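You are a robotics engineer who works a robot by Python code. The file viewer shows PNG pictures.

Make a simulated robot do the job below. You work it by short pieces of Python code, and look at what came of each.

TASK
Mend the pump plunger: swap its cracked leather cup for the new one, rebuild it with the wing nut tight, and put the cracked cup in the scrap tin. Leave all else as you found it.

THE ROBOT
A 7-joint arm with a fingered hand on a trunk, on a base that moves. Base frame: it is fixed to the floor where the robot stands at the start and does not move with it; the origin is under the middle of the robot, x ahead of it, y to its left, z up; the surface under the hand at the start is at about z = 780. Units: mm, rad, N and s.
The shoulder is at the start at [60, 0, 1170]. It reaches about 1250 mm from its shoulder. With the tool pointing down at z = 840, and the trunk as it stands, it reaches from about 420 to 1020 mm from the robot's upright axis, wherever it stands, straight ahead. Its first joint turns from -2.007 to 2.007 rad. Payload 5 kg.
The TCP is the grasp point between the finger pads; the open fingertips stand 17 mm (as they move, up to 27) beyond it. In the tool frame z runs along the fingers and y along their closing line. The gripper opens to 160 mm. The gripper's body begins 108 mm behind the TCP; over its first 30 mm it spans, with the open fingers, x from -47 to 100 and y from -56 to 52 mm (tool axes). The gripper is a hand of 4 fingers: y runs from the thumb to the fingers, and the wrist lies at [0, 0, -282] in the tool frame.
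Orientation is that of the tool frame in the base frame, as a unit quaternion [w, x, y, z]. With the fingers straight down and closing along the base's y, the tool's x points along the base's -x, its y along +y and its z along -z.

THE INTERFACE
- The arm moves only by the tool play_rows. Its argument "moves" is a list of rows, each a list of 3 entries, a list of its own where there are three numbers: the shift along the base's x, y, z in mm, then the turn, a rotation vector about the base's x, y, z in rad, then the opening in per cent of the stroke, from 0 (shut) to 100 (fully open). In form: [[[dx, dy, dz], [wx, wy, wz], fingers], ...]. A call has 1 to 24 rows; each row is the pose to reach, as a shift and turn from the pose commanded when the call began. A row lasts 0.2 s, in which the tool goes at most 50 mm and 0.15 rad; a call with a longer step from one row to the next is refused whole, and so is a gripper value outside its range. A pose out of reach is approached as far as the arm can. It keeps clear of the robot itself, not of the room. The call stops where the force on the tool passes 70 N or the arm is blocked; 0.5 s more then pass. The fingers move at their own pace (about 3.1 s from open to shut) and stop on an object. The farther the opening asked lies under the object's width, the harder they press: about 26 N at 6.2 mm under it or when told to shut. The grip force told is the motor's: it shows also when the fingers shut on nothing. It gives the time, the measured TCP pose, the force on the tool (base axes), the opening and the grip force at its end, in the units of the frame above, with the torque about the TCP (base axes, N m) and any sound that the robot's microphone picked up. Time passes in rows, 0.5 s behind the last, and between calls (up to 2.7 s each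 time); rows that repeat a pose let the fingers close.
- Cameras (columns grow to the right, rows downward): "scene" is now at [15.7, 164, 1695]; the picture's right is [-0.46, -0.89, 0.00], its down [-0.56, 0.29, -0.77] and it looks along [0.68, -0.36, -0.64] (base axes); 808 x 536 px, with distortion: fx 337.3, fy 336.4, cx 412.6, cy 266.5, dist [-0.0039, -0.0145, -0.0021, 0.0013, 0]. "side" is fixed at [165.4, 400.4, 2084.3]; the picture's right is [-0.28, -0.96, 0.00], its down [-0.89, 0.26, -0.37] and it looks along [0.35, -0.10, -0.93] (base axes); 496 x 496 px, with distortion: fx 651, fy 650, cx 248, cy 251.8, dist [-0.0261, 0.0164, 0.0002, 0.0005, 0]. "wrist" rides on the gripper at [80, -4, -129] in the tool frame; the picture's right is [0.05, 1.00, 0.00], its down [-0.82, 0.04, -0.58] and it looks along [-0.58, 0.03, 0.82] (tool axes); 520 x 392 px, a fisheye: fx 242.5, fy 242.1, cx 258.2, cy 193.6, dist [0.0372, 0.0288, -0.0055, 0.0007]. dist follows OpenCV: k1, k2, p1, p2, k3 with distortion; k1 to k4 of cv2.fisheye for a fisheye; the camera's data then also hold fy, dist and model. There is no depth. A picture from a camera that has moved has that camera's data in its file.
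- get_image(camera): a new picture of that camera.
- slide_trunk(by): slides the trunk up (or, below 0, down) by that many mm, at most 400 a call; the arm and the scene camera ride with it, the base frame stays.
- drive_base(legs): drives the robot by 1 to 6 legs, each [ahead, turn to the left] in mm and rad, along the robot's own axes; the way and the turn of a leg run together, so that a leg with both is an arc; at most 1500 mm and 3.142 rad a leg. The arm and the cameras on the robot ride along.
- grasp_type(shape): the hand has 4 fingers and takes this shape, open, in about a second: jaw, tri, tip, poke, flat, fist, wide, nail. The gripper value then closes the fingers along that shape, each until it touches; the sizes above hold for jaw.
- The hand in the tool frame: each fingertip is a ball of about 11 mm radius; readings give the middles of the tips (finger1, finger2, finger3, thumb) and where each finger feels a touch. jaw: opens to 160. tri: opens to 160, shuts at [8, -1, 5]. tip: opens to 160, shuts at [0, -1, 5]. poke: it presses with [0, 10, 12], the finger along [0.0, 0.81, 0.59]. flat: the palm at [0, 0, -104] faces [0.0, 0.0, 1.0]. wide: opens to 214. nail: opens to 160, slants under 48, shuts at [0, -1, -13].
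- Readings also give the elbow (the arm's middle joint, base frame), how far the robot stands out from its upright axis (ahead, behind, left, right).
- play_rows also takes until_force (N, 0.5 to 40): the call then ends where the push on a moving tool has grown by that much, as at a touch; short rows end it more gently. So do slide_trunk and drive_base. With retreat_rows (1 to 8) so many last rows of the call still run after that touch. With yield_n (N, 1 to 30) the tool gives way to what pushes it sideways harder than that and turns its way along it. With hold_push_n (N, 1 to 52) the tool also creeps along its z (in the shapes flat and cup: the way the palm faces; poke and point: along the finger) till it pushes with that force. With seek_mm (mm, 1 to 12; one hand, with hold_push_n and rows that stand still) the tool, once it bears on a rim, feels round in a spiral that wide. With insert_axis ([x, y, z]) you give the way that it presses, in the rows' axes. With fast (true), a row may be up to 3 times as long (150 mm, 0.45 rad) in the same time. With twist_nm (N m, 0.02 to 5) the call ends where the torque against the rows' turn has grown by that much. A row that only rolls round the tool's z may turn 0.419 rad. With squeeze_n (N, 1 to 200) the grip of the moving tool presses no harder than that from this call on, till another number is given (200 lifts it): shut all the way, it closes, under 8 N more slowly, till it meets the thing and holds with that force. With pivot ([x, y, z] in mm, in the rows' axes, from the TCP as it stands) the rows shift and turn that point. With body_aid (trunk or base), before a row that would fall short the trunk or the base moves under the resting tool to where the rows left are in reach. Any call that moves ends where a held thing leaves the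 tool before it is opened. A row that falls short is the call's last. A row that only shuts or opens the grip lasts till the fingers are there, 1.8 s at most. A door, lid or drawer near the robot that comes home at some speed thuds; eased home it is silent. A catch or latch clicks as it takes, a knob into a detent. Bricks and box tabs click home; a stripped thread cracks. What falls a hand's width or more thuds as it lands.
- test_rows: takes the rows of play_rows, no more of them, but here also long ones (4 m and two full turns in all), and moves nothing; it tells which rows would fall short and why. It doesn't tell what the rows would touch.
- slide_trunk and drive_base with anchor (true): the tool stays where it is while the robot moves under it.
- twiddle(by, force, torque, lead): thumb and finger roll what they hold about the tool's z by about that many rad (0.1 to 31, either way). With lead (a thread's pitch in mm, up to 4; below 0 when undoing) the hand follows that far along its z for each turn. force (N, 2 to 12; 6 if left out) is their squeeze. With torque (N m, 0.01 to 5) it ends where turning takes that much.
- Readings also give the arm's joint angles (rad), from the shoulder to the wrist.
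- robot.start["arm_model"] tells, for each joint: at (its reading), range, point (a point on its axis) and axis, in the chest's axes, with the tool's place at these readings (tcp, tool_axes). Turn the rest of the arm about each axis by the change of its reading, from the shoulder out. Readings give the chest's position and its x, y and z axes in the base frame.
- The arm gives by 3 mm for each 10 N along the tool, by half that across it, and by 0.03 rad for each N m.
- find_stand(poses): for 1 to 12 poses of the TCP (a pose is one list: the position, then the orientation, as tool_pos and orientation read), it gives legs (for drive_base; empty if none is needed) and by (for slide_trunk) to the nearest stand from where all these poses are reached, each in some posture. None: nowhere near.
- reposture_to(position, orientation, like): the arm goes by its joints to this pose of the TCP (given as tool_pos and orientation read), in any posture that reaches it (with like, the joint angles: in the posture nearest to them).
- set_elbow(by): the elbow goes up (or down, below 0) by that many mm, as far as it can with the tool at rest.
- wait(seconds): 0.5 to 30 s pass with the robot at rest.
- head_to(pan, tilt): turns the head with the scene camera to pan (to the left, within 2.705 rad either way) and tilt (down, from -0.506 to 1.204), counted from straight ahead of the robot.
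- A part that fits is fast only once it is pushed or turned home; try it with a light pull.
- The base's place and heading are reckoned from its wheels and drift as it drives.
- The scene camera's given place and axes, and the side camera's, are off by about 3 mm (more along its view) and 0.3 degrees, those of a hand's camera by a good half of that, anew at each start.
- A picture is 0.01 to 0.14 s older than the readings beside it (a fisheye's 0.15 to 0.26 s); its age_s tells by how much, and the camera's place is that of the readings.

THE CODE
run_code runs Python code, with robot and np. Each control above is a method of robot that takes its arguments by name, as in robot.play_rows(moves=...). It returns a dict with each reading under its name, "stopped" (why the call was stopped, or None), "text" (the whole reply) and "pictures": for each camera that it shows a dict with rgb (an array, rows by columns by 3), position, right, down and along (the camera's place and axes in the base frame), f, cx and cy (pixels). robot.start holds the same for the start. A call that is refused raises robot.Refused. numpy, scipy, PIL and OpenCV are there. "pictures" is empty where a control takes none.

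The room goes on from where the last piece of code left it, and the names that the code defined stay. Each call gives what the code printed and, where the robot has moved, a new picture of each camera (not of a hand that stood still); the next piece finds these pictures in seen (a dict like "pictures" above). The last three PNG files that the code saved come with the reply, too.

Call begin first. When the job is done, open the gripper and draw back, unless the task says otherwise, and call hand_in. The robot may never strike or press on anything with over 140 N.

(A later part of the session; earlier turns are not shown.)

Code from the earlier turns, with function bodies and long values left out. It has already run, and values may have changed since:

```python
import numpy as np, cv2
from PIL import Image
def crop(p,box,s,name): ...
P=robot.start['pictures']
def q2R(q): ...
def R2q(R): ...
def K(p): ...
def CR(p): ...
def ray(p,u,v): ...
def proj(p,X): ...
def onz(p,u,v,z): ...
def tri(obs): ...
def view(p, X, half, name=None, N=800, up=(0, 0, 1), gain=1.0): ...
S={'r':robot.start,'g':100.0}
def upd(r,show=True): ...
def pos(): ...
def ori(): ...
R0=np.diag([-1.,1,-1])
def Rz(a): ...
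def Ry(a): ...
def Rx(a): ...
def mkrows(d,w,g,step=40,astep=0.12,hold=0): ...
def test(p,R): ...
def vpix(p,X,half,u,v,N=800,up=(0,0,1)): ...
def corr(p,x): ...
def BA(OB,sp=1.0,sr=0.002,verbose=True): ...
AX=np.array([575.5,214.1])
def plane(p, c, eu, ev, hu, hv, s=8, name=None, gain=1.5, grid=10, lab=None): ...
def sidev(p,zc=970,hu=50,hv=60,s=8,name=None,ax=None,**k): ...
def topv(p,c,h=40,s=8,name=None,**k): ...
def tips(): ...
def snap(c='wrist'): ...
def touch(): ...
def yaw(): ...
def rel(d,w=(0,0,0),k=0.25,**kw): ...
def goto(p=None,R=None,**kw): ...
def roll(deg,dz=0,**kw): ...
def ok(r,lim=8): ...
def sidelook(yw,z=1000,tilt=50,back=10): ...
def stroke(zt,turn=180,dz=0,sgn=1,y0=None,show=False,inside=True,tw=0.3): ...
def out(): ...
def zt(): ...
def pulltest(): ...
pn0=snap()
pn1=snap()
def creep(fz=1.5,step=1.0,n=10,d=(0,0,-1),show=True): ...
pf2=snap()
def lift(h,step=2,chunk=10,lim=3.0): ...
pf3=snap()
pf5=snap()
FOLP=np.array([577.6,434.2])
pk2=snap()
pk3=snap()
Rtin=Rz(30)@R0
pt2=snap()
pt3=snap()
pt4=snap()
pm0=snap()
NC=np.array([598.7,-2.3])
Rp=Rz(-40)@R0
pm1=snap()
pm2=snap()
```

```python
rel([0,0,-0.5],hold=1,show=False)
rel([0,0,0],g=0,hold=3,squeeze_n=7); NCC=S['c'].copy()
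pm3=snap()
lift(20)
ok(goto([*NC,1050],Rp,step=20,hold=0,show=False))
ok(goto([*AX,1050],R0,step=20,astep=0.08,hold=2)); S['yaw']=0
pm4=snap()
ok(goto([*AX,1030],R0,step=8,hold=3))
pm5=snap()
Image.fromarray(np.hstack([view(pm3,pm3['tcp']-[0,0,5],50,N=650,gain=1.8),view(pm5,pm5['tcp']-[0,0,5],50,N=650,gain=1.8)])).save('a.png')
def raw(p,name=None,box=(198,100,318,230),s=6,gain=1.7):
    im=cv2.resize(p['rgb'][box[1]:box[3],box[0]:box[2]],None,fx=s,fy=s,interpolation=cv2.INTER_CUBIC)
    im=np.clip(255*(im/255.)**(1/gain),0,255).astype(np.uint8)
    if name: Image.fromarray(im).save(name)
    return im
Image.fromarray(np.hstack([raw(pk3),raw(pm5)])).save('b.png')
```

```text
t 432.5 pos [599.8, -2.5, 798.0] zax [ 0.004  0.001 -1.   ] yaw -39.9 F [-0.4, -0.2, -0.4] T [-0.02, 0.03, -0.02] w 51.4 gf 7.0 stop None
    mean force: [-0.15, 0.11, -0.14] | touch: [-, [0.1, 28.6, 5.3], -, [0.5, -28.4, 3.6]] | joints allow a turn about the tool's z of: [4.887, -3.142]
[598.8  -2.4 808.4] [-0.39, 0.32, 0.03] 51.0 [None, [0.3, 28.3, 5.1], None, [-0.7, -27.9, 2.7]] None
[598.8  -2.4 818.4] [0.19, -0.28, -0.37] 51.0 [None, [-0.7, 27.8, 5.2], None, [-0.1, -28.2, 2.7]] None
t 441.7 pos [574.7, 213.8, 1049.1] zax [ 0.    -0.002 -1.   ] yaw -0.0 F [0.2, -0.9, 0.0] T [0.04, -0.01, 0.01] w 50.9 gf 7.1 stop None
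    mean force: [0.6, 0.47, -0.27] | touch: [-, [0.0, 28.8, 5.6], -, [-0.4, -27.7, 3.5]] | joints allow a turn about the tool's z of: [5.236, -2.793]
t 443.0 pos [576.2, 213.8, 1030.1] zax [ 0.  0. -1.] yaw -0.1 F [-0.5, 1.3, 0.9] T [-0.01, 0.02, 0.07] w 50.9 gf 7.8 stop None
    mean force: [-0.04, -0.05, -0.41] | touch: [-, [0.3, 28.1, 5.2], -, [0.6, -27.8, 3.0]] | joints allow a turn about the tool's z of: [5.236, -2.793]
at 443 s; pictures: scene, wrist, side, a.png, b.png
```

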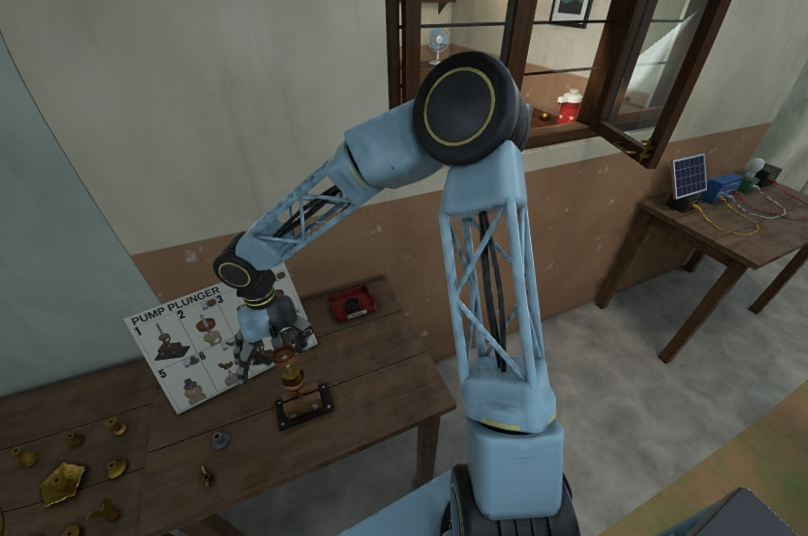

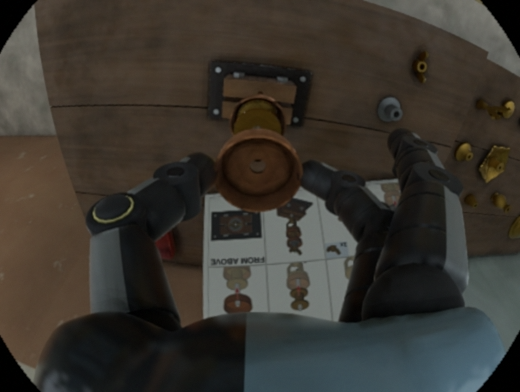

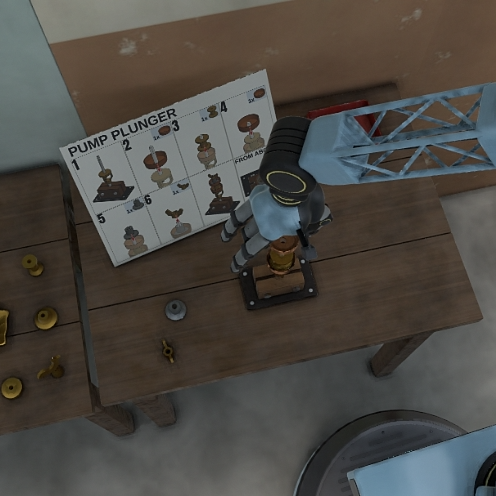

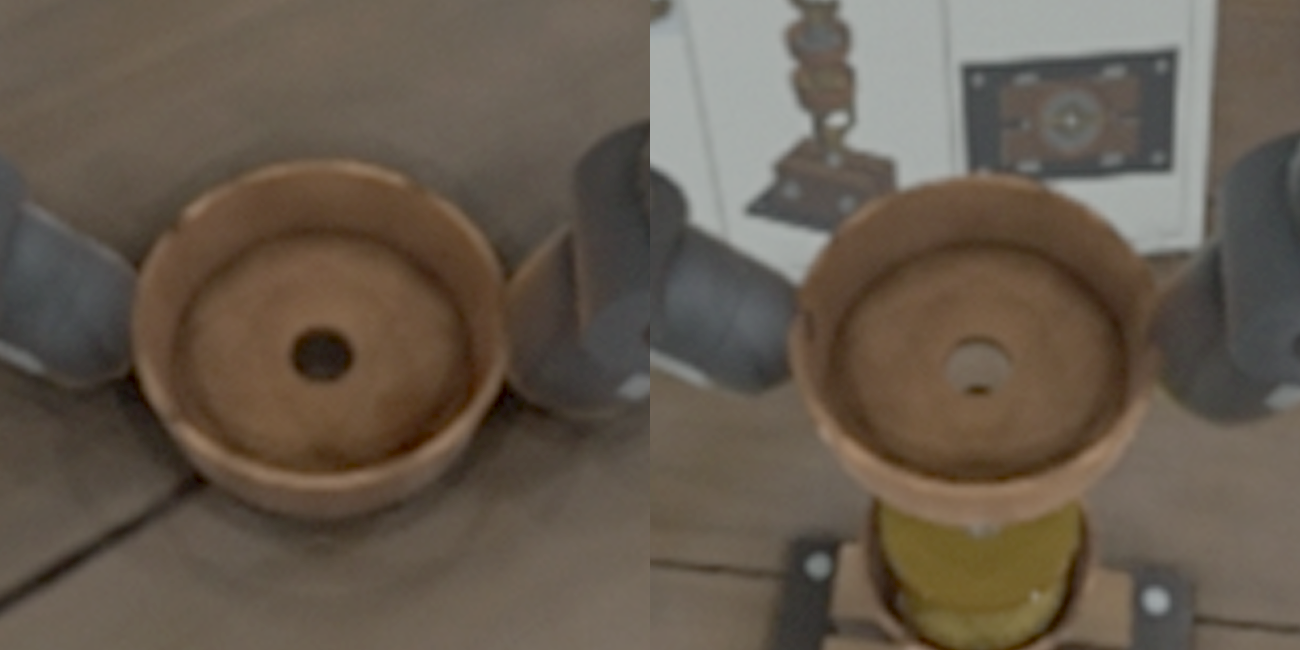

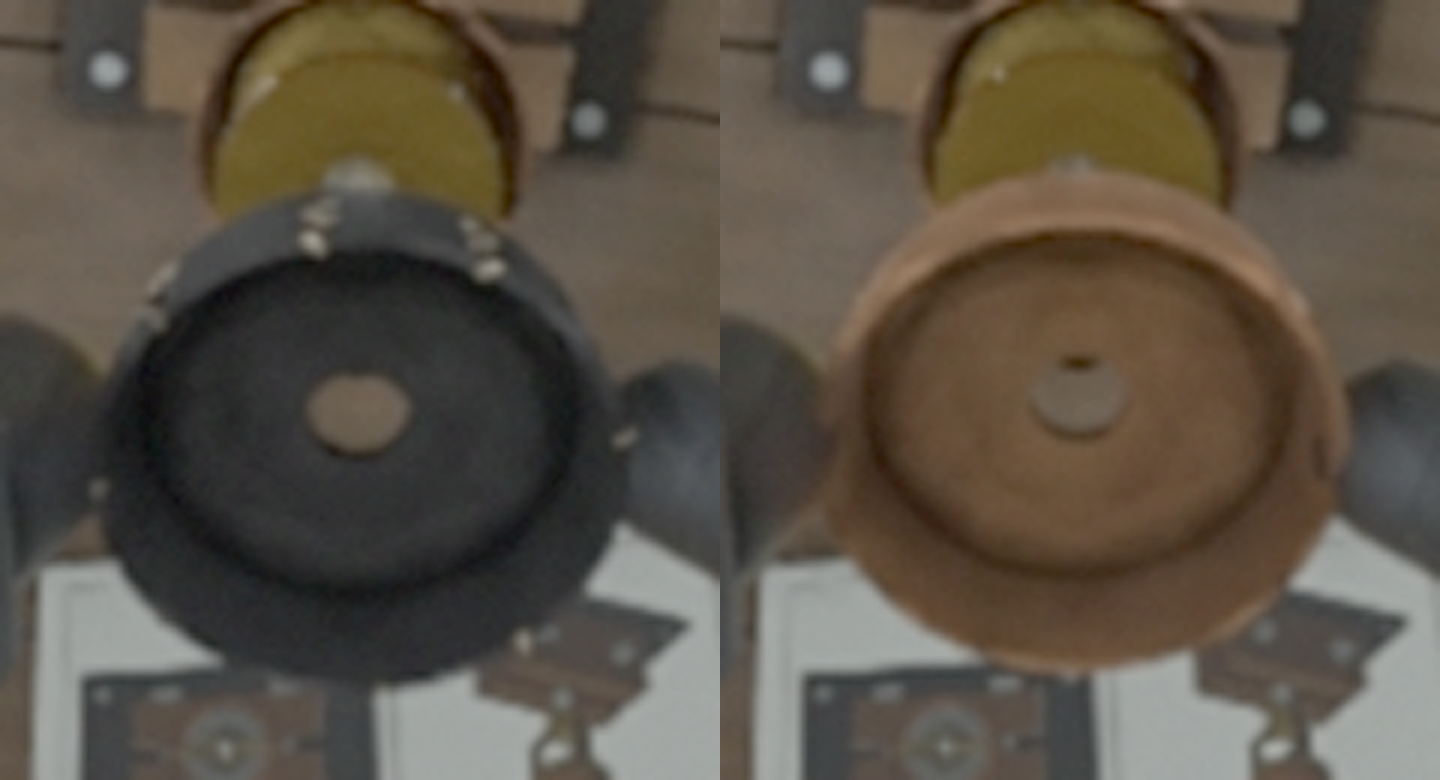

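```python
rel([0,0,-8.5],step=2,hold=3,until_force=2.5)
pm6=snap()
raw(pm6,'a.png',box=(228,140,288,195),s=14)
```

```text
t 444.8 pos [575.9, 215.4, 1022.4] zax [ 0.  0. -1.] yaw -0.0 F [-0.4, -0.8, -0.3] T [-0.01, -0.02, -0.01] w 50.9 gf 7.2 stop None
    mean force: [0.35, -0.26, -0.35] | touch: [-, [0.0, 28.6, 5.0], -, [0.3, -28.4, 2.9]] | joints allow a turn about the tool's z of: [5.236, -2.793]
at 445 s; pictures: scene, wrist, side, a.png
```

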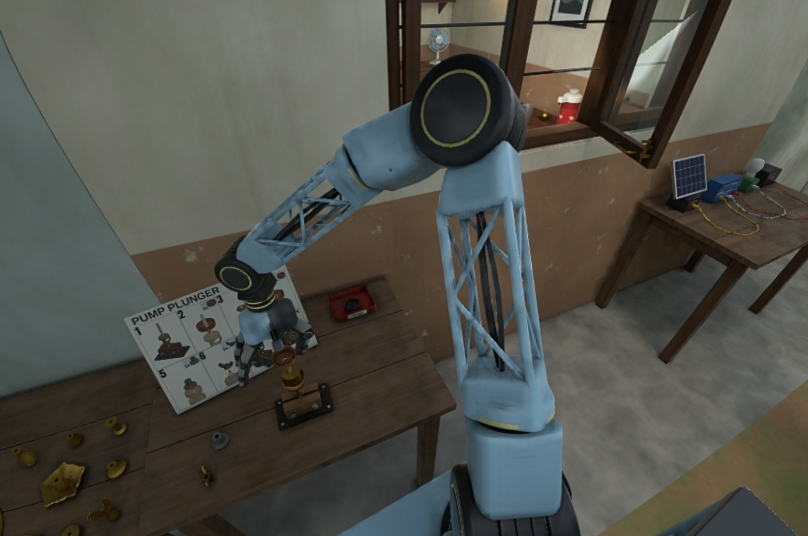

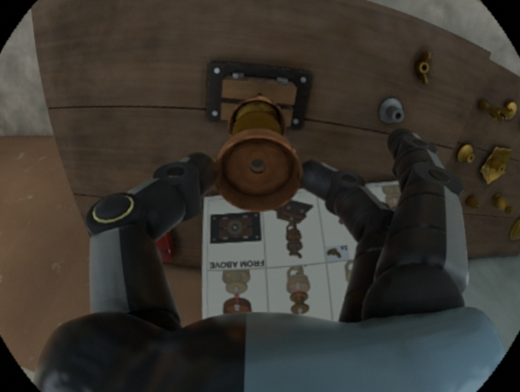

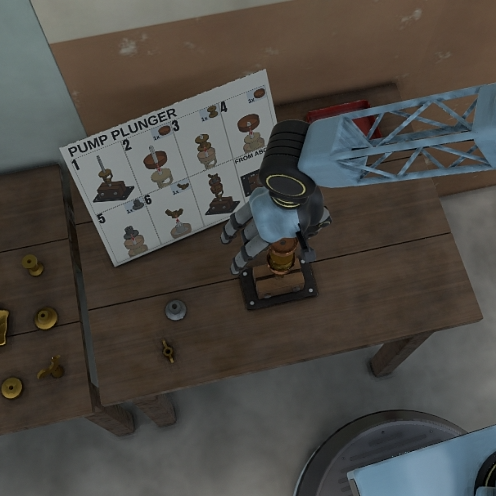

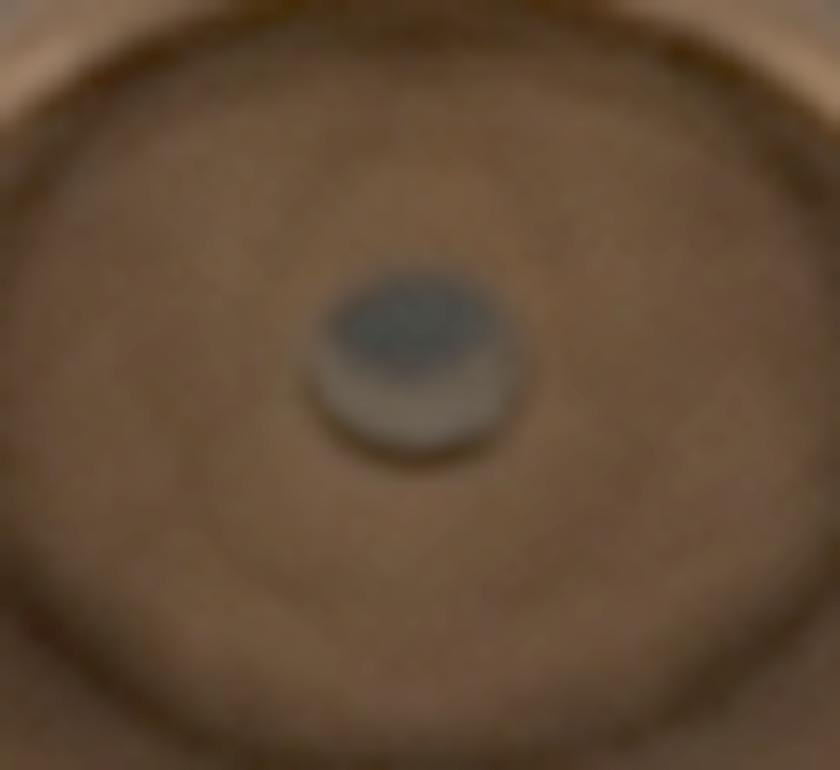

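```python
hit=creep(1.0,1.0,10)
pm7=snap()
raw(pm7,'a.png',box=(208,120,308,220),s=8)
```

```text
[ 575.7  214.4 1020.7] [575.8, 215.1, 1020.1] [-0.22, 0.05, -0.21] [-0.02, 0.01, 0.0] [None, [0.6, 28.3, 4.3], None, [0.0, -28.2, 2.8]]
[ 575.7  214.4 1019.7] [575.4, 216.3, 1019.8] [0.18, -0.36, -0.02] [0.01, 0.0, 0.02] [None, [-0.1, 28.3, 4.9], None, [0.6, -28.2, 2.7]]
[ 575.7  214.4 1018.7] [576.3, 213.8, 1018.5] [-0.04, 0.47, 0.03] [-0.03, -0.01, -0.01] [None, [0.4, 27.6, 4.7], None, [-0.6, -27.9, 2.1]]
[ 575.7  214.4 1017.7] [575.3, 214.0, 1016.7] [-0.09, -0.28, -0.05] [0.02, 0.04, -0.01] [None, [-0.2, 27.6, 4.6], None, [-0.5, -28.3, 3.4]]
[ 575.7  214.4 1016.7] [575.3, 214.0, 1016.7] [-0.19, -0.08, -0.03] [0.02, 0.02, 0.01] [None, [0.4, 27.9, 5.1], None, [0.2, -26.7, 3.1]]
[ 575.7  214.4 1015.7] [575.4, 213.3, 1014.8] [0.06, 0.01, -0.08] [-0.01, 0.0, 0.0] [None, [-0.5, 29.0, 4.6], None, [-0.2, -28.1, 3.3]]
[ 575.7  214.4 1014.7] [575.9, 214.7, 1014.2] [0.09, 0.39, -0.57] [0.01, -0.02, -0.03] [None, [-0.1, 28.3, 5.4], None, [0.0, -27.8, 3.3]]
[ 575.7  214.4 1013.7] [576.7, 214.4, 1012.7] [-0.1, 0.29, -0.19] [-0.02, 0.0, -0.02] [None, [0.4, 28.1, 4.4], None, [0.4, -28.2, 2.3]]
[ 575.7  214.4 1012.7] [575.0, 212.2, 1012.3] [-0.02, 0.04, -0.03] [0.01, 0.03, -0.03] [None, [0.2, 28.1, 5.6], None, [-0.6, -28.2, 2.9]]
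[ 575.7  214.4 1011.7] [575.8, 212.7, 1010.3] [0.27, -0.13, 0.01] [0.05, -0.03, -0.01] [None, [0.0, 28.0, 5.0], None, [-0.4, -28.8, 2.9]]
at 456 s; pictures: scene, wrist, side, a.png
```

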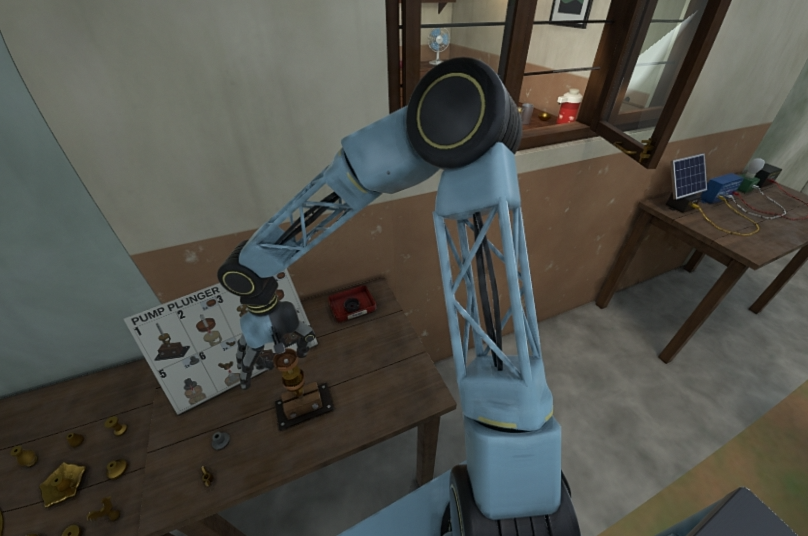

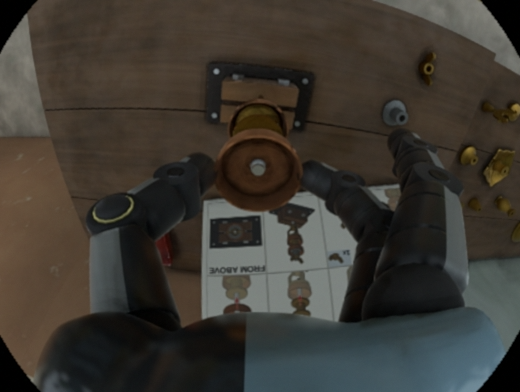

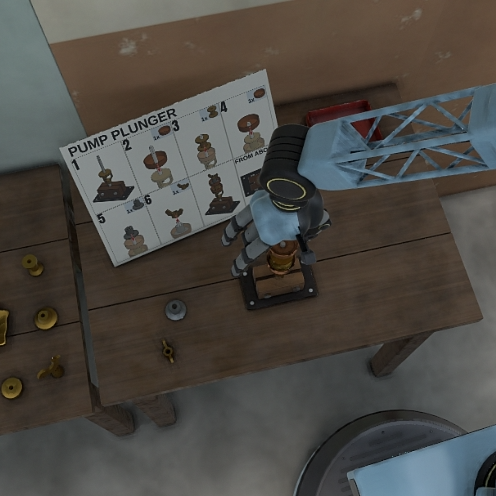

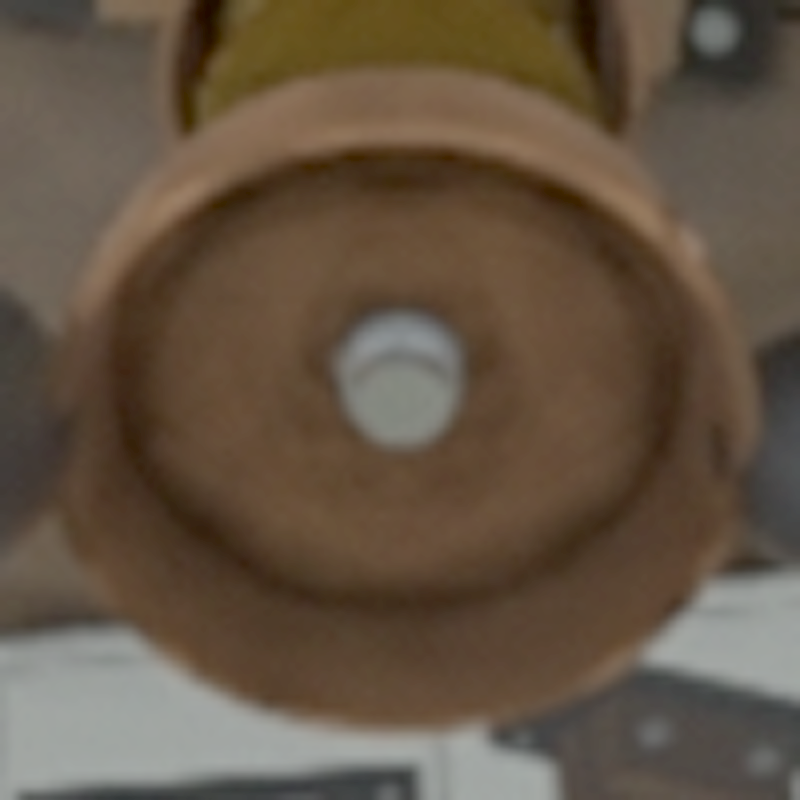

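```python
for d in (12,12,11):
    r=rel([0,0,-d],step=2,hold=3,until_force=3,k=0); ok(r,3)
hit=creep(1.2,1.0,12)
pm8=snap()
Image.fromarray(np.hstack([raw(pk2,box=(198,110,318,240)),raw(pm8,box=(198,110,318,240))])).save('a.png')
```

```text
t 457.8 pos [575.7, 213.9, 999.1] zax [ 0.  0. -1.] yaw -0.1 F [0.6, -0.1, -1.1] T [-0.03, -0.01, -0.03] w 50.9 gf 7.5 stop None
    mean force: [-0.15, -0.09, 0.31] | touch: [-, [-0.4, 28.4, 4.9], -, [0.0, -27.3, 3.8]] | joints allow a turn about the tool's z of: [5.236, -2.793]
t 459.8 pos [576.2, 213.1, 988.3] zax [ 0.  0. -1.] yaw -0.0 F [-0.6, 0.1, 0.5] T [-0.01, 0.02, -0.04] w 50.9 gf 6.4 stop None
    mean force: [-0.43, 0.03, 0.08] | touch: [-, [0.0, 27.9, 5.2], -, [0.1, -28.3, 3.1]] | joints allow a turn about the tool's z of: [5.236, -2.793]
t 461.8 pos [574.8, 214.4, 975.5] zax [-0.    -0.002 -1.   ] yaw -0.1 F [0.4, -0.9, 0.4] T [-0.01, -0.02, 0.04] w 51.0 gf 7.1 stop None
    mean force: [-0.28, -0.9, 0.07] | touch: [-, [-0.1, 27.1, 4.5], -, [0.2, -27.3, 3.1]] | joints allow a turn about the tool's z of: [5.236, -2.793]
[575.7 214.4 975.7] [574.2, 215.0, 974.9] [-0.08, 0.07, -0.12] [-0.01, 0.01, 0.01] [None, [-0.3, 28.1, 4.6], None, [-0.2, -27.9, 2.9]]
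[575.7 214.4 974.7] [574.7, 214.3, 974.2] [0.0, 0.23, -0.35] [0.03, 0.02, -0.01] [None, [-0.4, 28.7, 5.1], None, [0.4, -27.3, 3.1]]
[575.7 214.4 973.7] [575.8, 214.0, 973.0] [-0.12, 0.3, -0.11] [-0.01, 0.01, -0.02] [None, [-0.4, 27.7, 4.8], None, [0.2, -27.5, 2.5]]
[575.7 214.4 972.7] [575.9, 214.1, 973.0] [0.07, -0.37, -0.34] [0.03, 0.0, 0.0] [None, [-0.2, 28.8, 4.3], None, [0.4, -28.1, 3.3]]
[575.7 214.4 971.7] [576.5, 213.8, 971.7] [-0.13, -0.29, -0.28] [-0.03, -0.03, 0.02] [None, [-0.5, 28.5, 4.9], None, [-0.1, -28.6, 2.4]]
[575.7 214.4 970.7] [575.9, 213.7, 970.2] [-0.59, -0.13, -0.28] [0.01, -0.01, 0.01] [None, [0.7, 27.4, 5.3], None, [0.6, -28.2, 3.4]]
[575.7 214.4 969.7] [575.3, 214.7, 970.1] [-0.56, -0.08, 1.49] [0.02, 0.0, 0.0] [None, [0.3, 28.0, 4.3], None, [-0.6, -28.3, 3.0]]
at 470 s; pictures: scene, wrist, side, a.png
```

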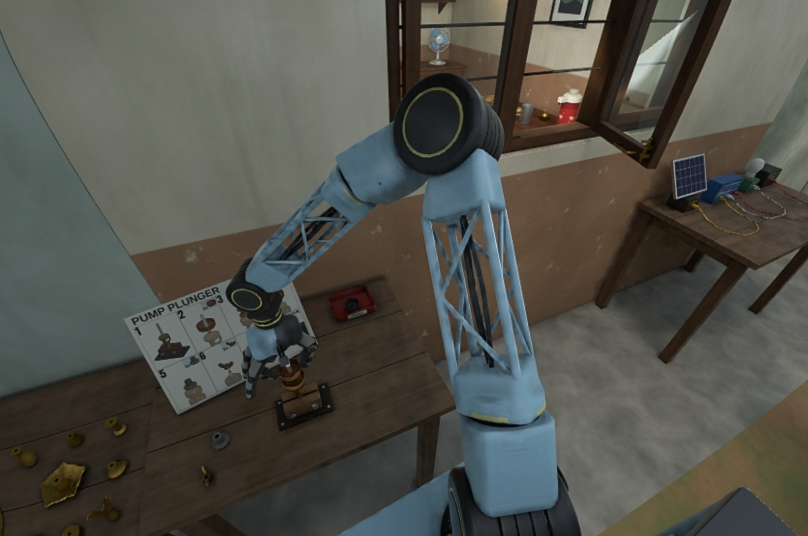

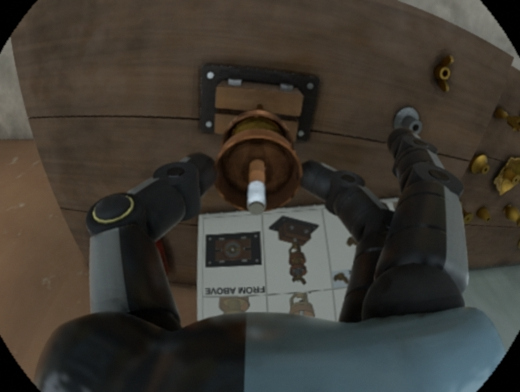

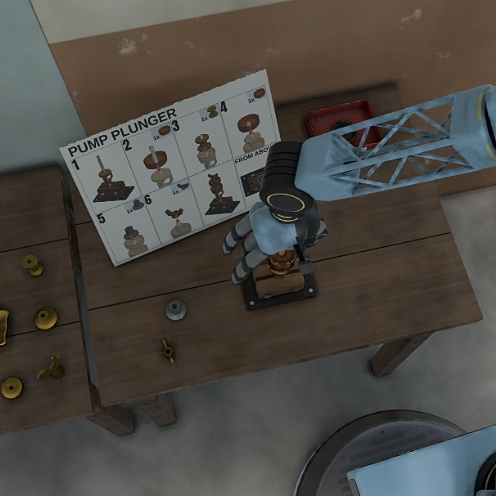

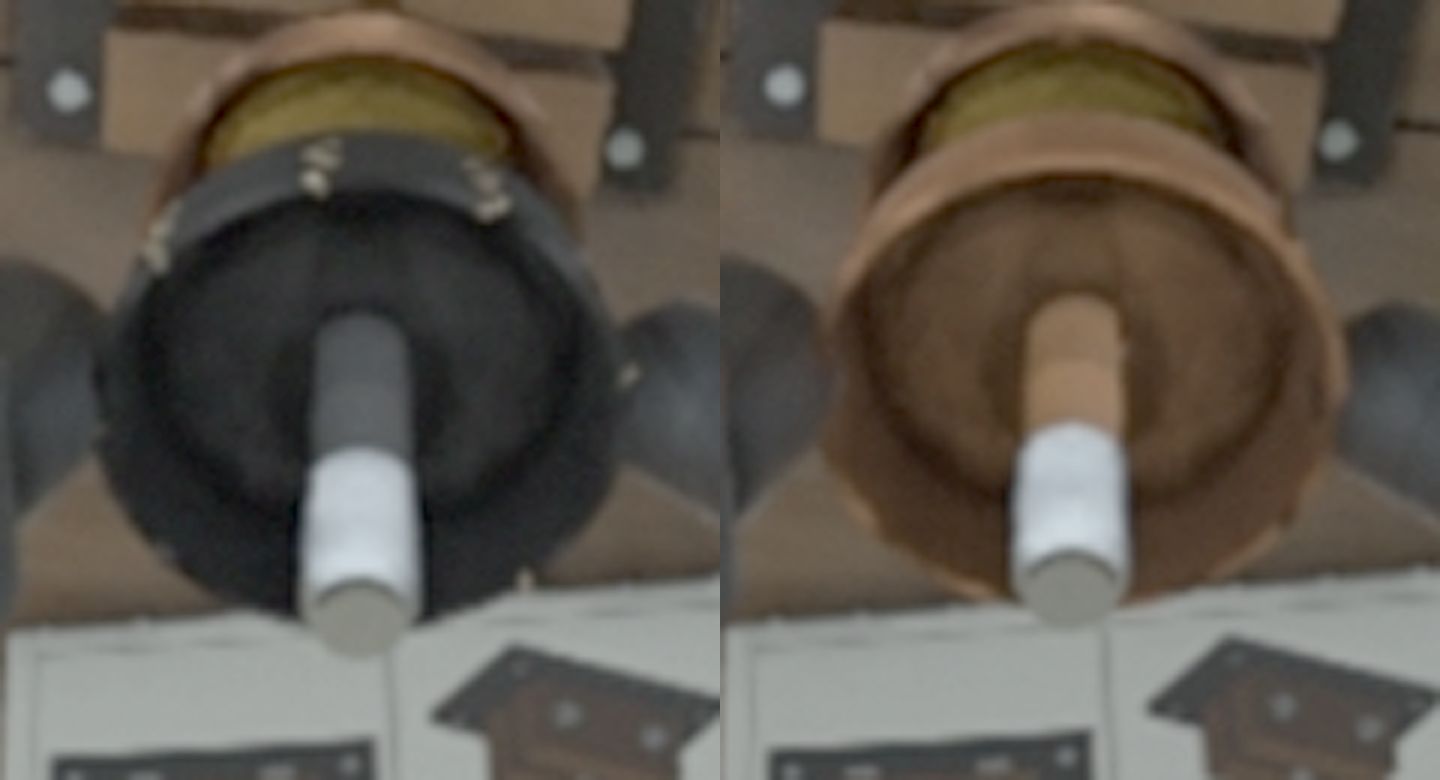

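```python
rel([0,0,0.5],hold=1,show=False)
rel([0,0,0],g=45,hold=2)
ok(goto([*AX,1060],R0,step=10,hold=1,until_force=5))
ok(goto([*FOLP,1060],R0,step=30,hold=0,g=24,show=False))
ok(goto([*FOLP,850],R0,step=30,hold=2)); pg0=snap()
ok(goto([*FOLP,809.3],R0,step=6,hold=2,until_force=4)); pg1=snap()
Image.fromarray(np.hstack([topv(pg0,[*FOLP,808.5],32.5,10),raw(pg1,s=5),raw(pf5,s=5)])).save('a.png')
```

```text
t 472.0 pos [575.4, 214.8, 969.9] zax [ 0.  0. -1.] yaw -0.1 F [0.3, -0.5, 0.5] T [-0.01, -0.02, 0.0] w 71.2 gf 0.1 stop None
    mean force: [-0.14, -0.15, 0.36] | joints allow a turn about the tool's z of: [5.236, -2.793]
t 476.1 pos [575.0, 214.1, 1058.3] zax [ 0.  0. -1.] yaw -0.0 F [-0.1, 0.9, -0.5] T [0.06, 0.0, 0.01] w 71.2 gf 0.0 stop None
    joints allow a turn about the tool's z of: [4.189, -2.793]
t 480.2 pos [578.1, 433.7, 849.9] zax [-0.    -0.002 -1.   ] yaw -0.1 F [0.5, 0.0, -0.4] T [0.01, -0.03, 0.0] w 37.8 gf 0.1 stop None
    mean force: [0.53, 0.1, -0.69] | joints allow a turn about the tool's z of: [4.712, -2.967]
t 482.3 pos [578.2, 433.3, 810.2] zax [-0.    -0.002 -1.   ] yaw -0.1 F [0.1, 1.3, 0.8] T [-0.01, -0.02, -0.03] w 37.8 gf 0.1 stop None
    mean force: [0.05, -0.19, -0.37] | joints allow a turn about the tool's z of: [4.712, -2.967]
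at 482 s; pictures: scene, wrist, side, a.png
```

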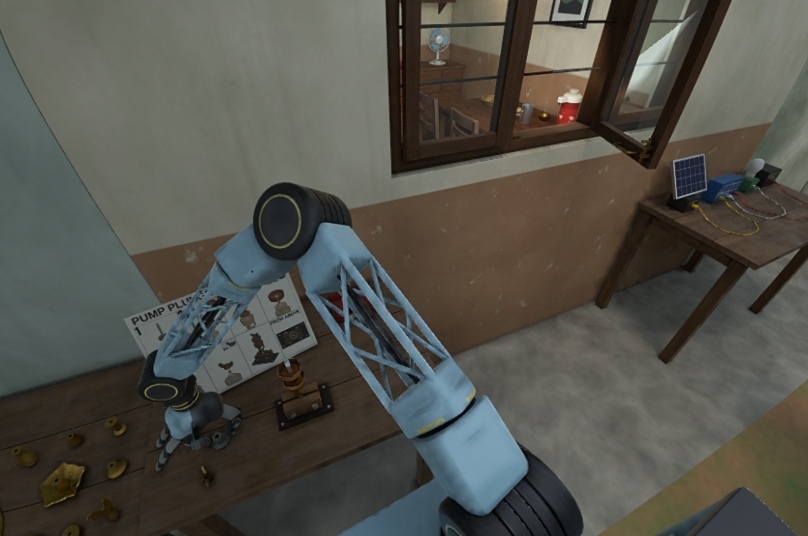

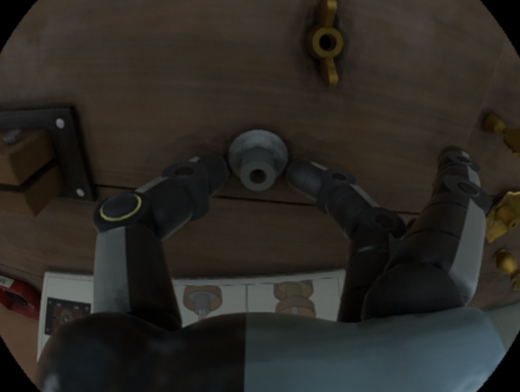

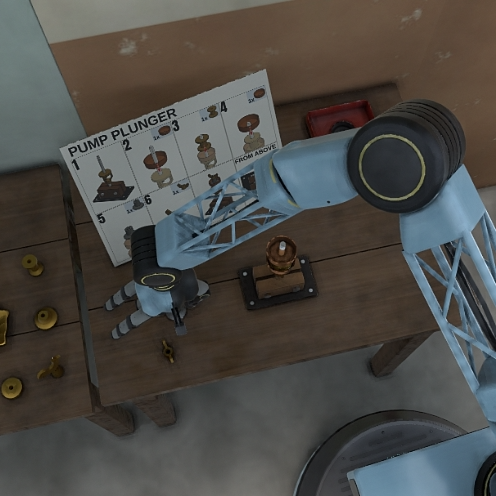

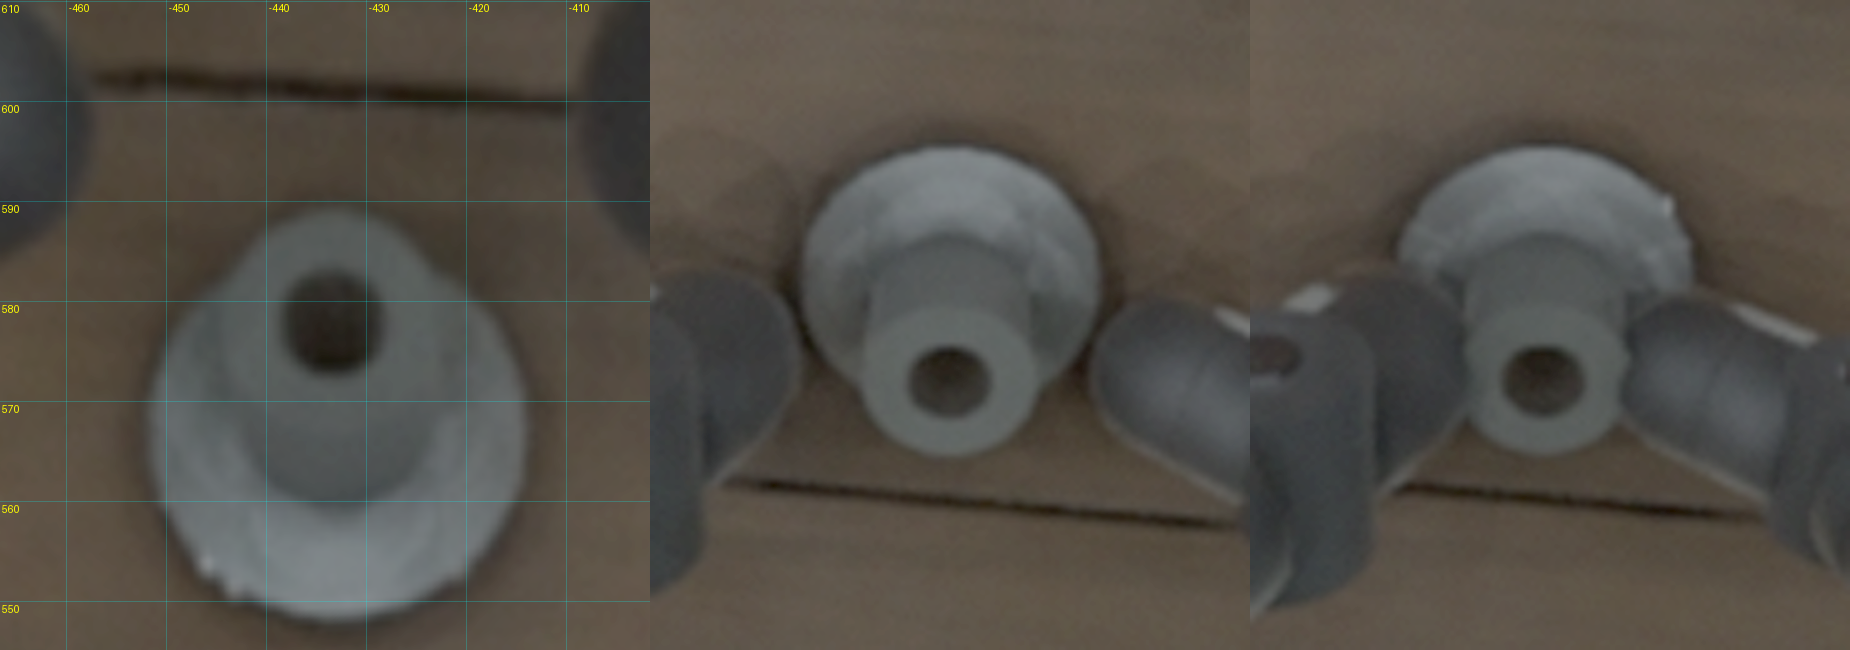

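```python
rel([0,0.6,0],hold=1,show=False)
rel([0,0,0],g=0,hold=3,squeeze_n=9); FG=S['c'].copy()
lift(20)
ok(goto([*FOLP,1060],R0,step=15,hold=0,show=False))
AXc=np.array([575.7,214.3])
ok(goto([*AXc,1060],R0,step=15,hold=2))
ok(goto([*AXc,1047],R0,step=5,hold=3)); pg2=snap()
Image.fromarray(np.hstack([raw(pf3,box=(208,95,308,200),s=7),raw(pg2,box=(208,95,308,200),s=7)])).save('a.png')
```

```text
t 485.1 pos [578.2, 433.4, 810.0] zax [ 0.  0. -1.] yaw -0.1 F [0.1, 1.1, -0.1] T [0.01, -0.02, 0.03] w 18.4 gf 9.1 stop None
    mean force: [0.02, 0.1, 0.05] | touch: [-, [1.5, 12.6, 6.1], -, [2.2, -10.1, 4.1]] | joints allow a turn about the tool's z of: [4.712, -2.967]
[577.8 434.6 819.5] [0.04, -0.03, -0.98] 18.4 [None, [1.1, 12.3, 5.7], None, [1.5, -10.0, 4.0]] None
[577.8 434.6 829.5] [0.14, 0.18, -1.34] 18.4 [None, [0.4, 12.0, 5.6], None, [2.6, -10.1, 3.5]] None
t 495.9 pos [575.1, 214.4, 1062.5] zax [ 0.  0. -1.] yaw -0.0 F [-0.9, 0.1, -0.2] T [0.0, 0.03, 0.01] w 17.9 gf 9.0 stop None
    mean force: [0.23, -0.33, -0.46] | touch: [-, [1.7, 11.0, 5.6], -, [2.2, -10.4, 4.4]] | joints allow a turn about the tool's z of: [4.189, -2.793]
t 497.1 pos [577.1, 215.8, 1046.5] zax [-0.    -0.002 -1.   ] yaw -0.1 F [-0.7, 0.9, -0.8] T [-0.02, 0.02, -0.02] w 17.9 gf 9.0 stop None
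    mean force: [0.13, -0.02, -1.08] | touch: [-, [0.9, 10.6, 6.0], -, [1.7, -10.1, 4.1]] | joints allow a turn about the tool's z of: [5.236, -2.793]
at 497 s; pictures: scene, wrist, side, a.png
```

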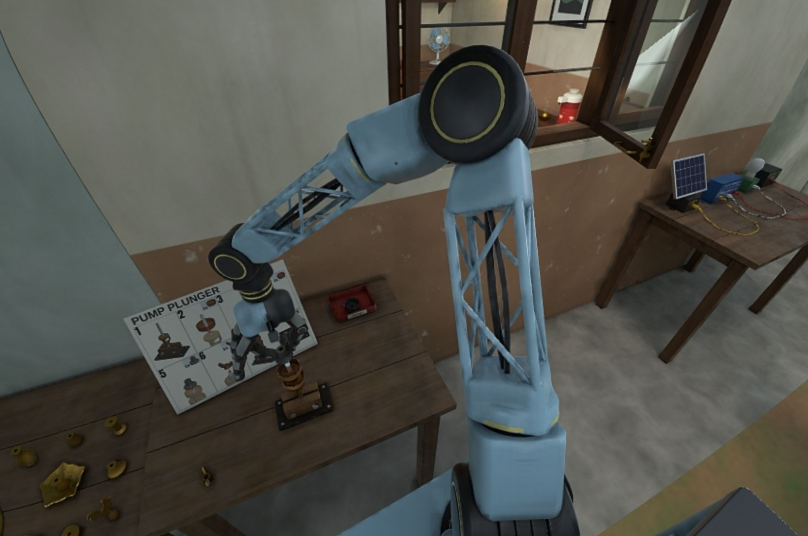

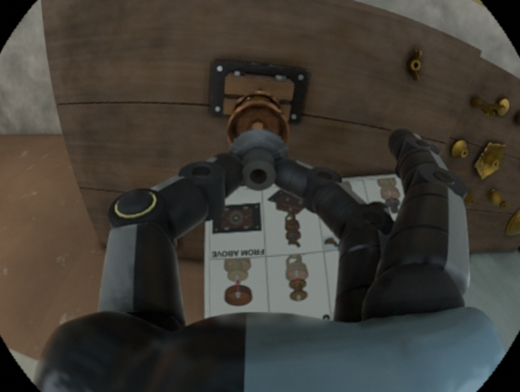

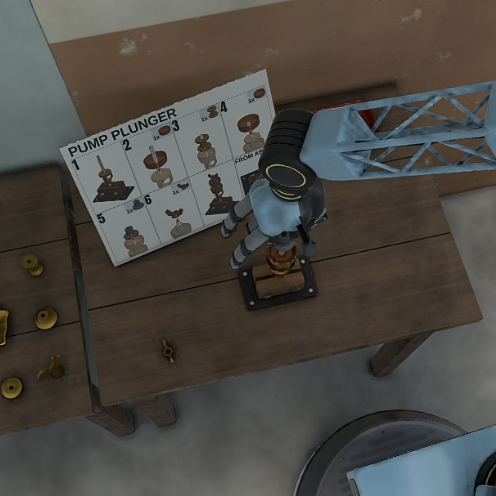

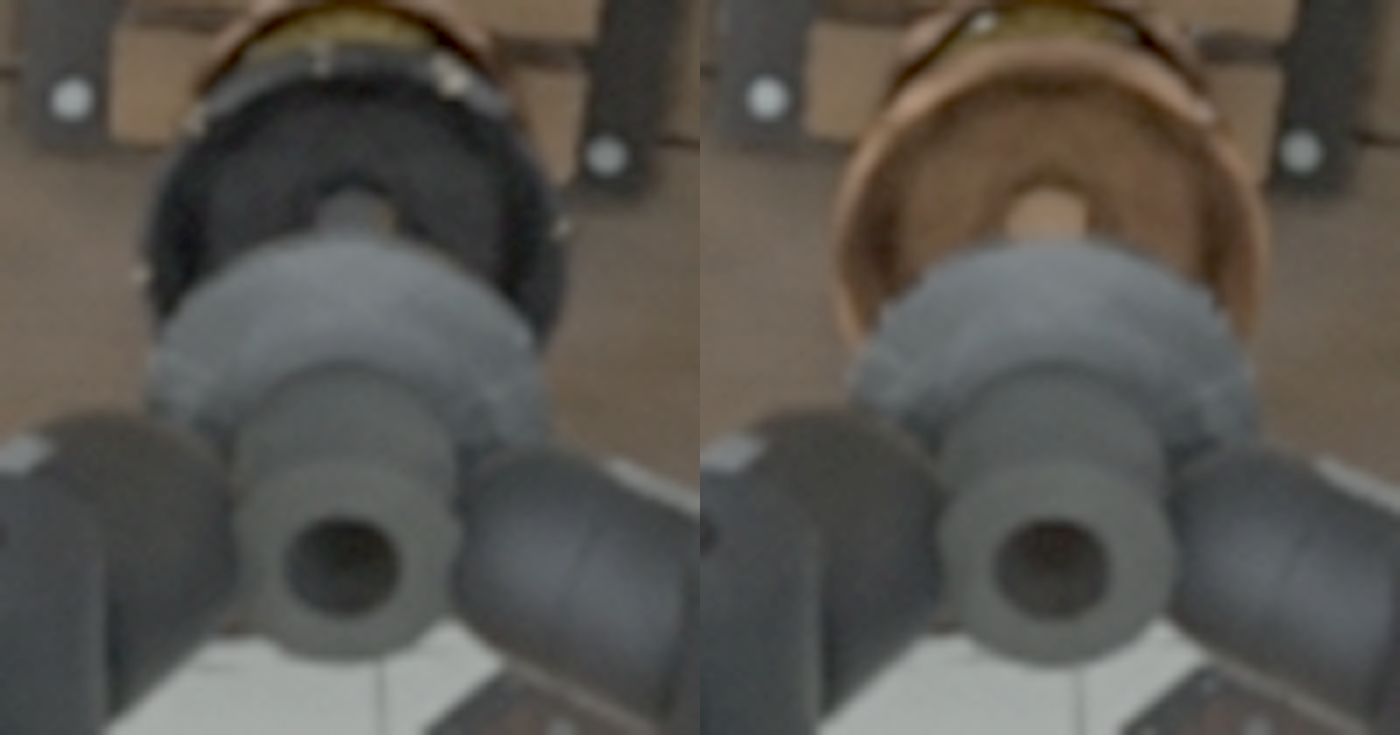

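```python
# camera in the tool frame (nominal mount)
CT=dict(P['wrist']); 
Cs=[(p['R'].T@CR(p)) for p in (pg2,pf3,pm5,pk3,pm8,pn1)]
U,_,Vt=np.linalg.svd(np.mean(Cs,0)); Cm=U@Vt
CT['right'],CT['down'],CT['along']=Cm.T
CT['position']=np.mean([p['R'].T@(p['position']-p['tcp']) for p in (pg2,pf3,pm5,pk3,pm8,pn1,pn0,pk2,pm7,pg1,pg0,pm6)],0)
print(CT['position'])
def tl(u,v,z,box=(208,95),s=7): return onz(CT,box[0]+u/s-.5,box[1]+v/s-.5,z).round(2)
print('pf3 top hole',tl(343,566,1.5),'flange',tl(350,400,25),'cup rim',tl(354,245,1047.2-968.5))
print('pg2 top hole',tl(352,568,1.2),'flange',tl(354,400,25),'cup rim',tl(350,242,1047-969.5))
print('cup hole pm7',tl(400,365,15,(208,120),8),'rod top pm7',tl(401,400,10.7,(208,120),8))
```

```text
[  79.69057953   -3.45400953 -129.06224462]
pf3 top hole [ 1.25 -0.49  1.5 ] flange [ 6.57 -0.19 25.  ] cup rim [ 3.34  0.34 78.7 ]
pg2 top hole [1.26 0.31 1.2 ] flange [ 6.59  0.2  25.  ] cup rim [ 4.17 -0.21 77.5 ]
cup hole pm7 [ 1.25  0.1  15.  ] rod top pm7 [ 0.29  0.24 10.7 ]
at 497 s; pictures: none, as the robot has not moved
```

```python
rel([-0.2,-0.4,0],hold=1,show=False)
rel([0,0,-13],step=2,hold=3,until_force=3,k=0)
hit=creep(0.3,1.0,12)
pg3=snap(); raw(pg3,'a.png',box=(208,105,308,210),s=7)
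```

```text
t 499.8 pos [576.3, 213.4, 1033.5] zax [ 0.  0. -1.] yaw -0.1 F [0.2, 0.4, -1.3] T [0.02, -0.06, -0.02] w 17.9 gf 8.7 stop None
    mean force: [0.16, 0.24, -1.02] | touch: [-, [0.9, 10.4, 6.6], -, [1.9, -9.9, 3.7]] | joints allow a turn about the tool's z of: [5.236, -2.793]
[ 575.8  214.3 1032.9] [576.4, 213.5, 1033.1] [-0.35, -0.07, -1.1] [0.02, -0.02, 0.0] [None, [1.2, 10.4, 5.6], None, [1.6, -10.7, 4.2]]
[ 575.8  214.3 1031.9] [576.4, 212.8, 1031.7] [0.29, -0.19, -0.98] [-0.01, 0.01, 0.05] [None, [0.9, 11.7, 6.0], None, [2.2, -9.9, 3.4]]
[ 575.8  214.3 1030.9] [575.0, 213.3, 1030.2] [-0.16, 0.01, -1.15] [-0.01, -0.03, 0.02] [None, [1.3, 11.7, 6.1], None, [2.1, -9.3, 3.6]]
[ 575.8  214.3 1029.9] [576.4, 213.8, 1029.1] [-0.04, 0.01, -1.17] [0.04, -0.01, 0.0] [None, [1.5, 10.7, 5.9], None, [1.8, -10.0, 3.8]]
[ 575.8  214.3 1028.9] [576.4, 213.8, 1029.1] [0.08, 0.01, -0.91] [0.01, -0.01, -0.03] [None, [1.9, 11.0, 5.4], None, [2.1, -9.8, 3.6]]
[ 575.8  214.3 1027.9] [574.6, 213.7, 1027.0] [-0.04, 0.0, -1.1] [0.0, -0.01, -0.01] [None, [1.2, 12.4, 7.2], None, [1.6, -9.4, 4.3]]
[ 575.8  214.3 1026.9] [574.8, 213.8, 1026.5] [0.08, 0.1, -1.18] [0.01, 0.02, 0.02] [None, [0.5, 11.2, 5.9], None, [1.7, -10.2, 4.3]]
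[ 575.8  214.3 1025.9] [576.9, 213.7, 1024.4] [-0.03, -0.21, -1.09] [0.01, 0.02, 0.01] [None, [0.8, 12.2, 6.1], None, [1.6, -9.7, 3.7]]
[ 575.8  214.3 1024.9] [576.3, 212.3, 1024.6] [0.02, 0.01, -0.92] [-0.01, -0.01, -0.01] [None, [0.6, 12.2, 5.2], None, [2.3, -10.0, 4.4]]
[ 575.8  214.3 1023.9] [576.2, 214.0, 1023.7] [-0.17, 0.12, -0.94] [0.02, -0.01, 0.01] [None, [1.1, 12.6, 6.1], None, [2.3, -10.1, 4.3]]
[ 575.8  214.3 1022.9] [575.6, 213.9, 1022.5] [0.13, 0.33, -1.23] [-0.02, 0.01, 0.01] [None, [1.3, 11.4, 6.8], None, [2.0, -9.9, 4.4]]
[ 575.8  214.3 1021.9] [575.8, 213.9, 1022.0] [-0.23, 0.1, -0.95] [-0.02, 0.0, 0.01] [None, [0.7, 12.4, 5.6], None, [1.2, -9.3, 4.3]]
at 513 s; pictures: scene, wrist, side, a.png
```

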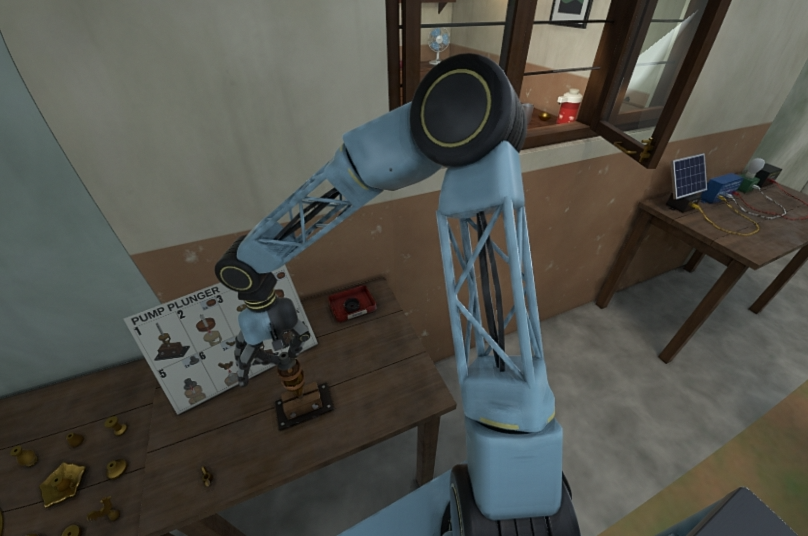

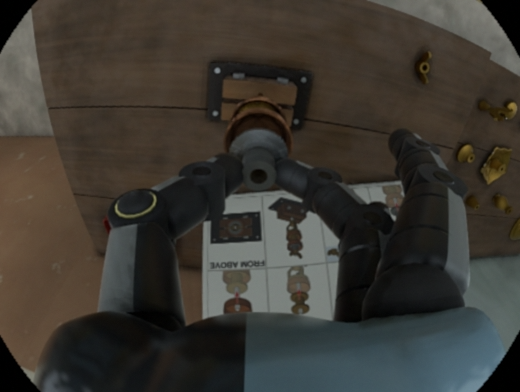

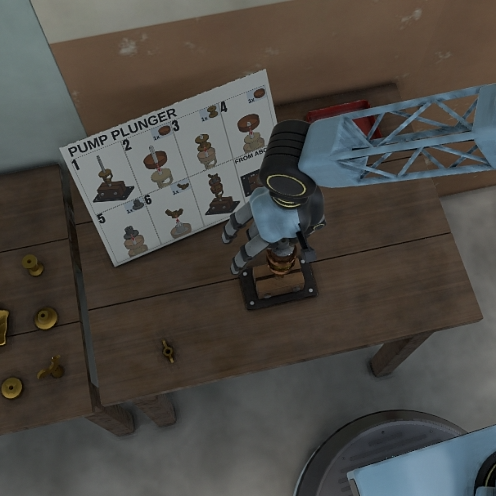

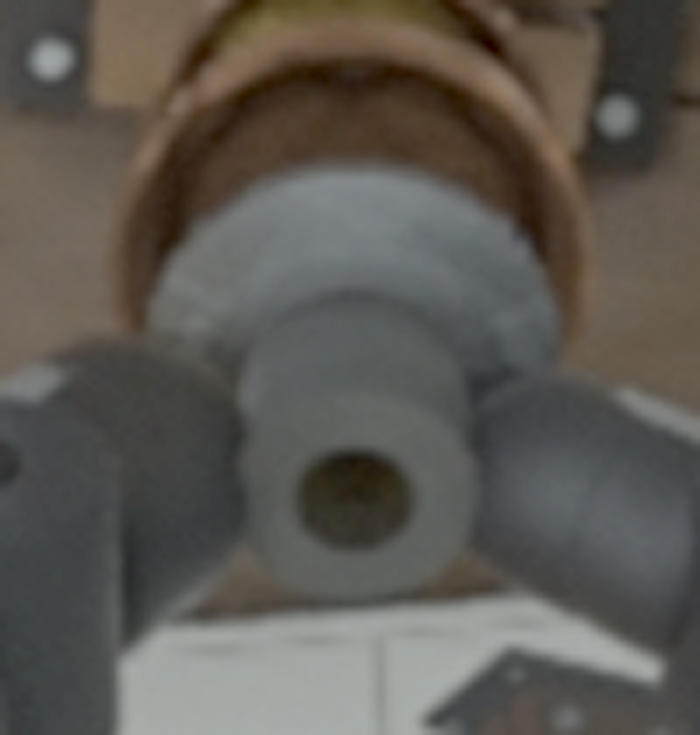

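```python
for d in (10,10,10):
    r=rel([0,0,-d],step=2,hold=3,until_force=3,k=0); ok(r,3)
hit=creep(0.3,1.0,9)
pg4=snap(); Image.fromarray(np.hstack([raw(pf2,box=(208,110,308,215),s=7),raw(pg4,box=(208,110,308,215),s=7)])).save('a.png')
```

```text
t 514.8 pos [574.7, 213.4, 1010.5] zax [ 0.  0. -1.] yaw -0.1 F [0.6, -0.5, -0.4] T [-0.02, -0.01, 0.02] w 17.9 gf 9.1 stop None
    mean force: [0.89, -0.16, -0.97] | touch: [-, [1.0, 11.9, 6.4], -, [1.9, -9.1, 3.8]] | joints allow a turn about the tool's z of: [5.236, -2.793]
t 516.6 pos [575.6, 214.7, 1002.5] zax [ 0.  0. -1.] yaw -0.0 F [0.2, -1.8, -1.2] T [0.05, -0.01, 0.0] w 17.9 gf 8.9 stop None
    mean force: [0.51, -0.49, -0.97] | touch: [-, [0.5, 10.9, 7.1], -, [3.3, -10.2, 4.0]] | joints allow a turn about the tool's z of: [5.236, -2.793]
t 518.4 pos [575.9, 214.0, 991.4] zax [ 0.    -0.002 -1.   ] yaw -0.0 F [0.7, -0.6, -0.7] T [0.0, 0.01, -0.05] w 17.9 gf 9.2 stop None
    mean force: [1.09, -1.43, -0.49] | touch: [-, [1.3, 11.1, 6.2], -, [1.2, -9.7, 4.0]] | joints allow a turn about the tool's z of: [5.236, -2.793]
[575.8 214.3 990.9] [575.7, 214.1, 991.2] [1.86, -1.43, -0.2] [-0.05, 0.01, -0.01] [None, [1.4, 11.4, 6.2], None, [0.8, -10.0, 4.9]]
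[575.8 214.3 989.9] [576.4, 214.5, 990.1] [0.45, -1.13, -1.05] [0.0, -0.02, 0.0] [None, [0.9, 11.1, 5.7], None, [0.9, -9.6, 4.6]]
[575.8 214.3 988.9] [576.0, 214.0, 987.5] [-0.08, -0.53, -1.02] [-0.01, 0.0, -0.03] [None, [1.3, 10.7, 6.2], None, [0.6, -9.3, 3.3]]
[575.8 214.3 987.9] [574.8, 213.2, 986.7] [0.4, -0.23, -0.9] [-0.01, -0.01, -0.02] [None, [1.2, 11.0, 5.4], None, [1.0, -10.5, 3.8]]
[575.8 214.3 986.9] [576.9, 214.5, 986.0] [0.29, -0.43, 0.03] [0.01, -0.03, 0.01] [None, [1.3, 11.8, 6.1], None, [-0.2, -11.4, 5.1]]
[575.8 214.3 985.9] [576.9, 214.5, 986.0] [0.75, -0.25, -0.05] [-0.03, -0.03, 0.0] [None, [1.2, 12.7, 6.3], None, [-0.4, -11.8, 6.2]]
[575.8 214.3 984.9] [576.7, 214.5, 985.6] [0.77, -0.95, 2.82] [-0.03, -0.02, 0.02] [None, [1.2, 12.0, 5.8], None, [-0.7, -14.3, 7.1]]
at 526 s; pictures: scene, wrist, side, a.png
```

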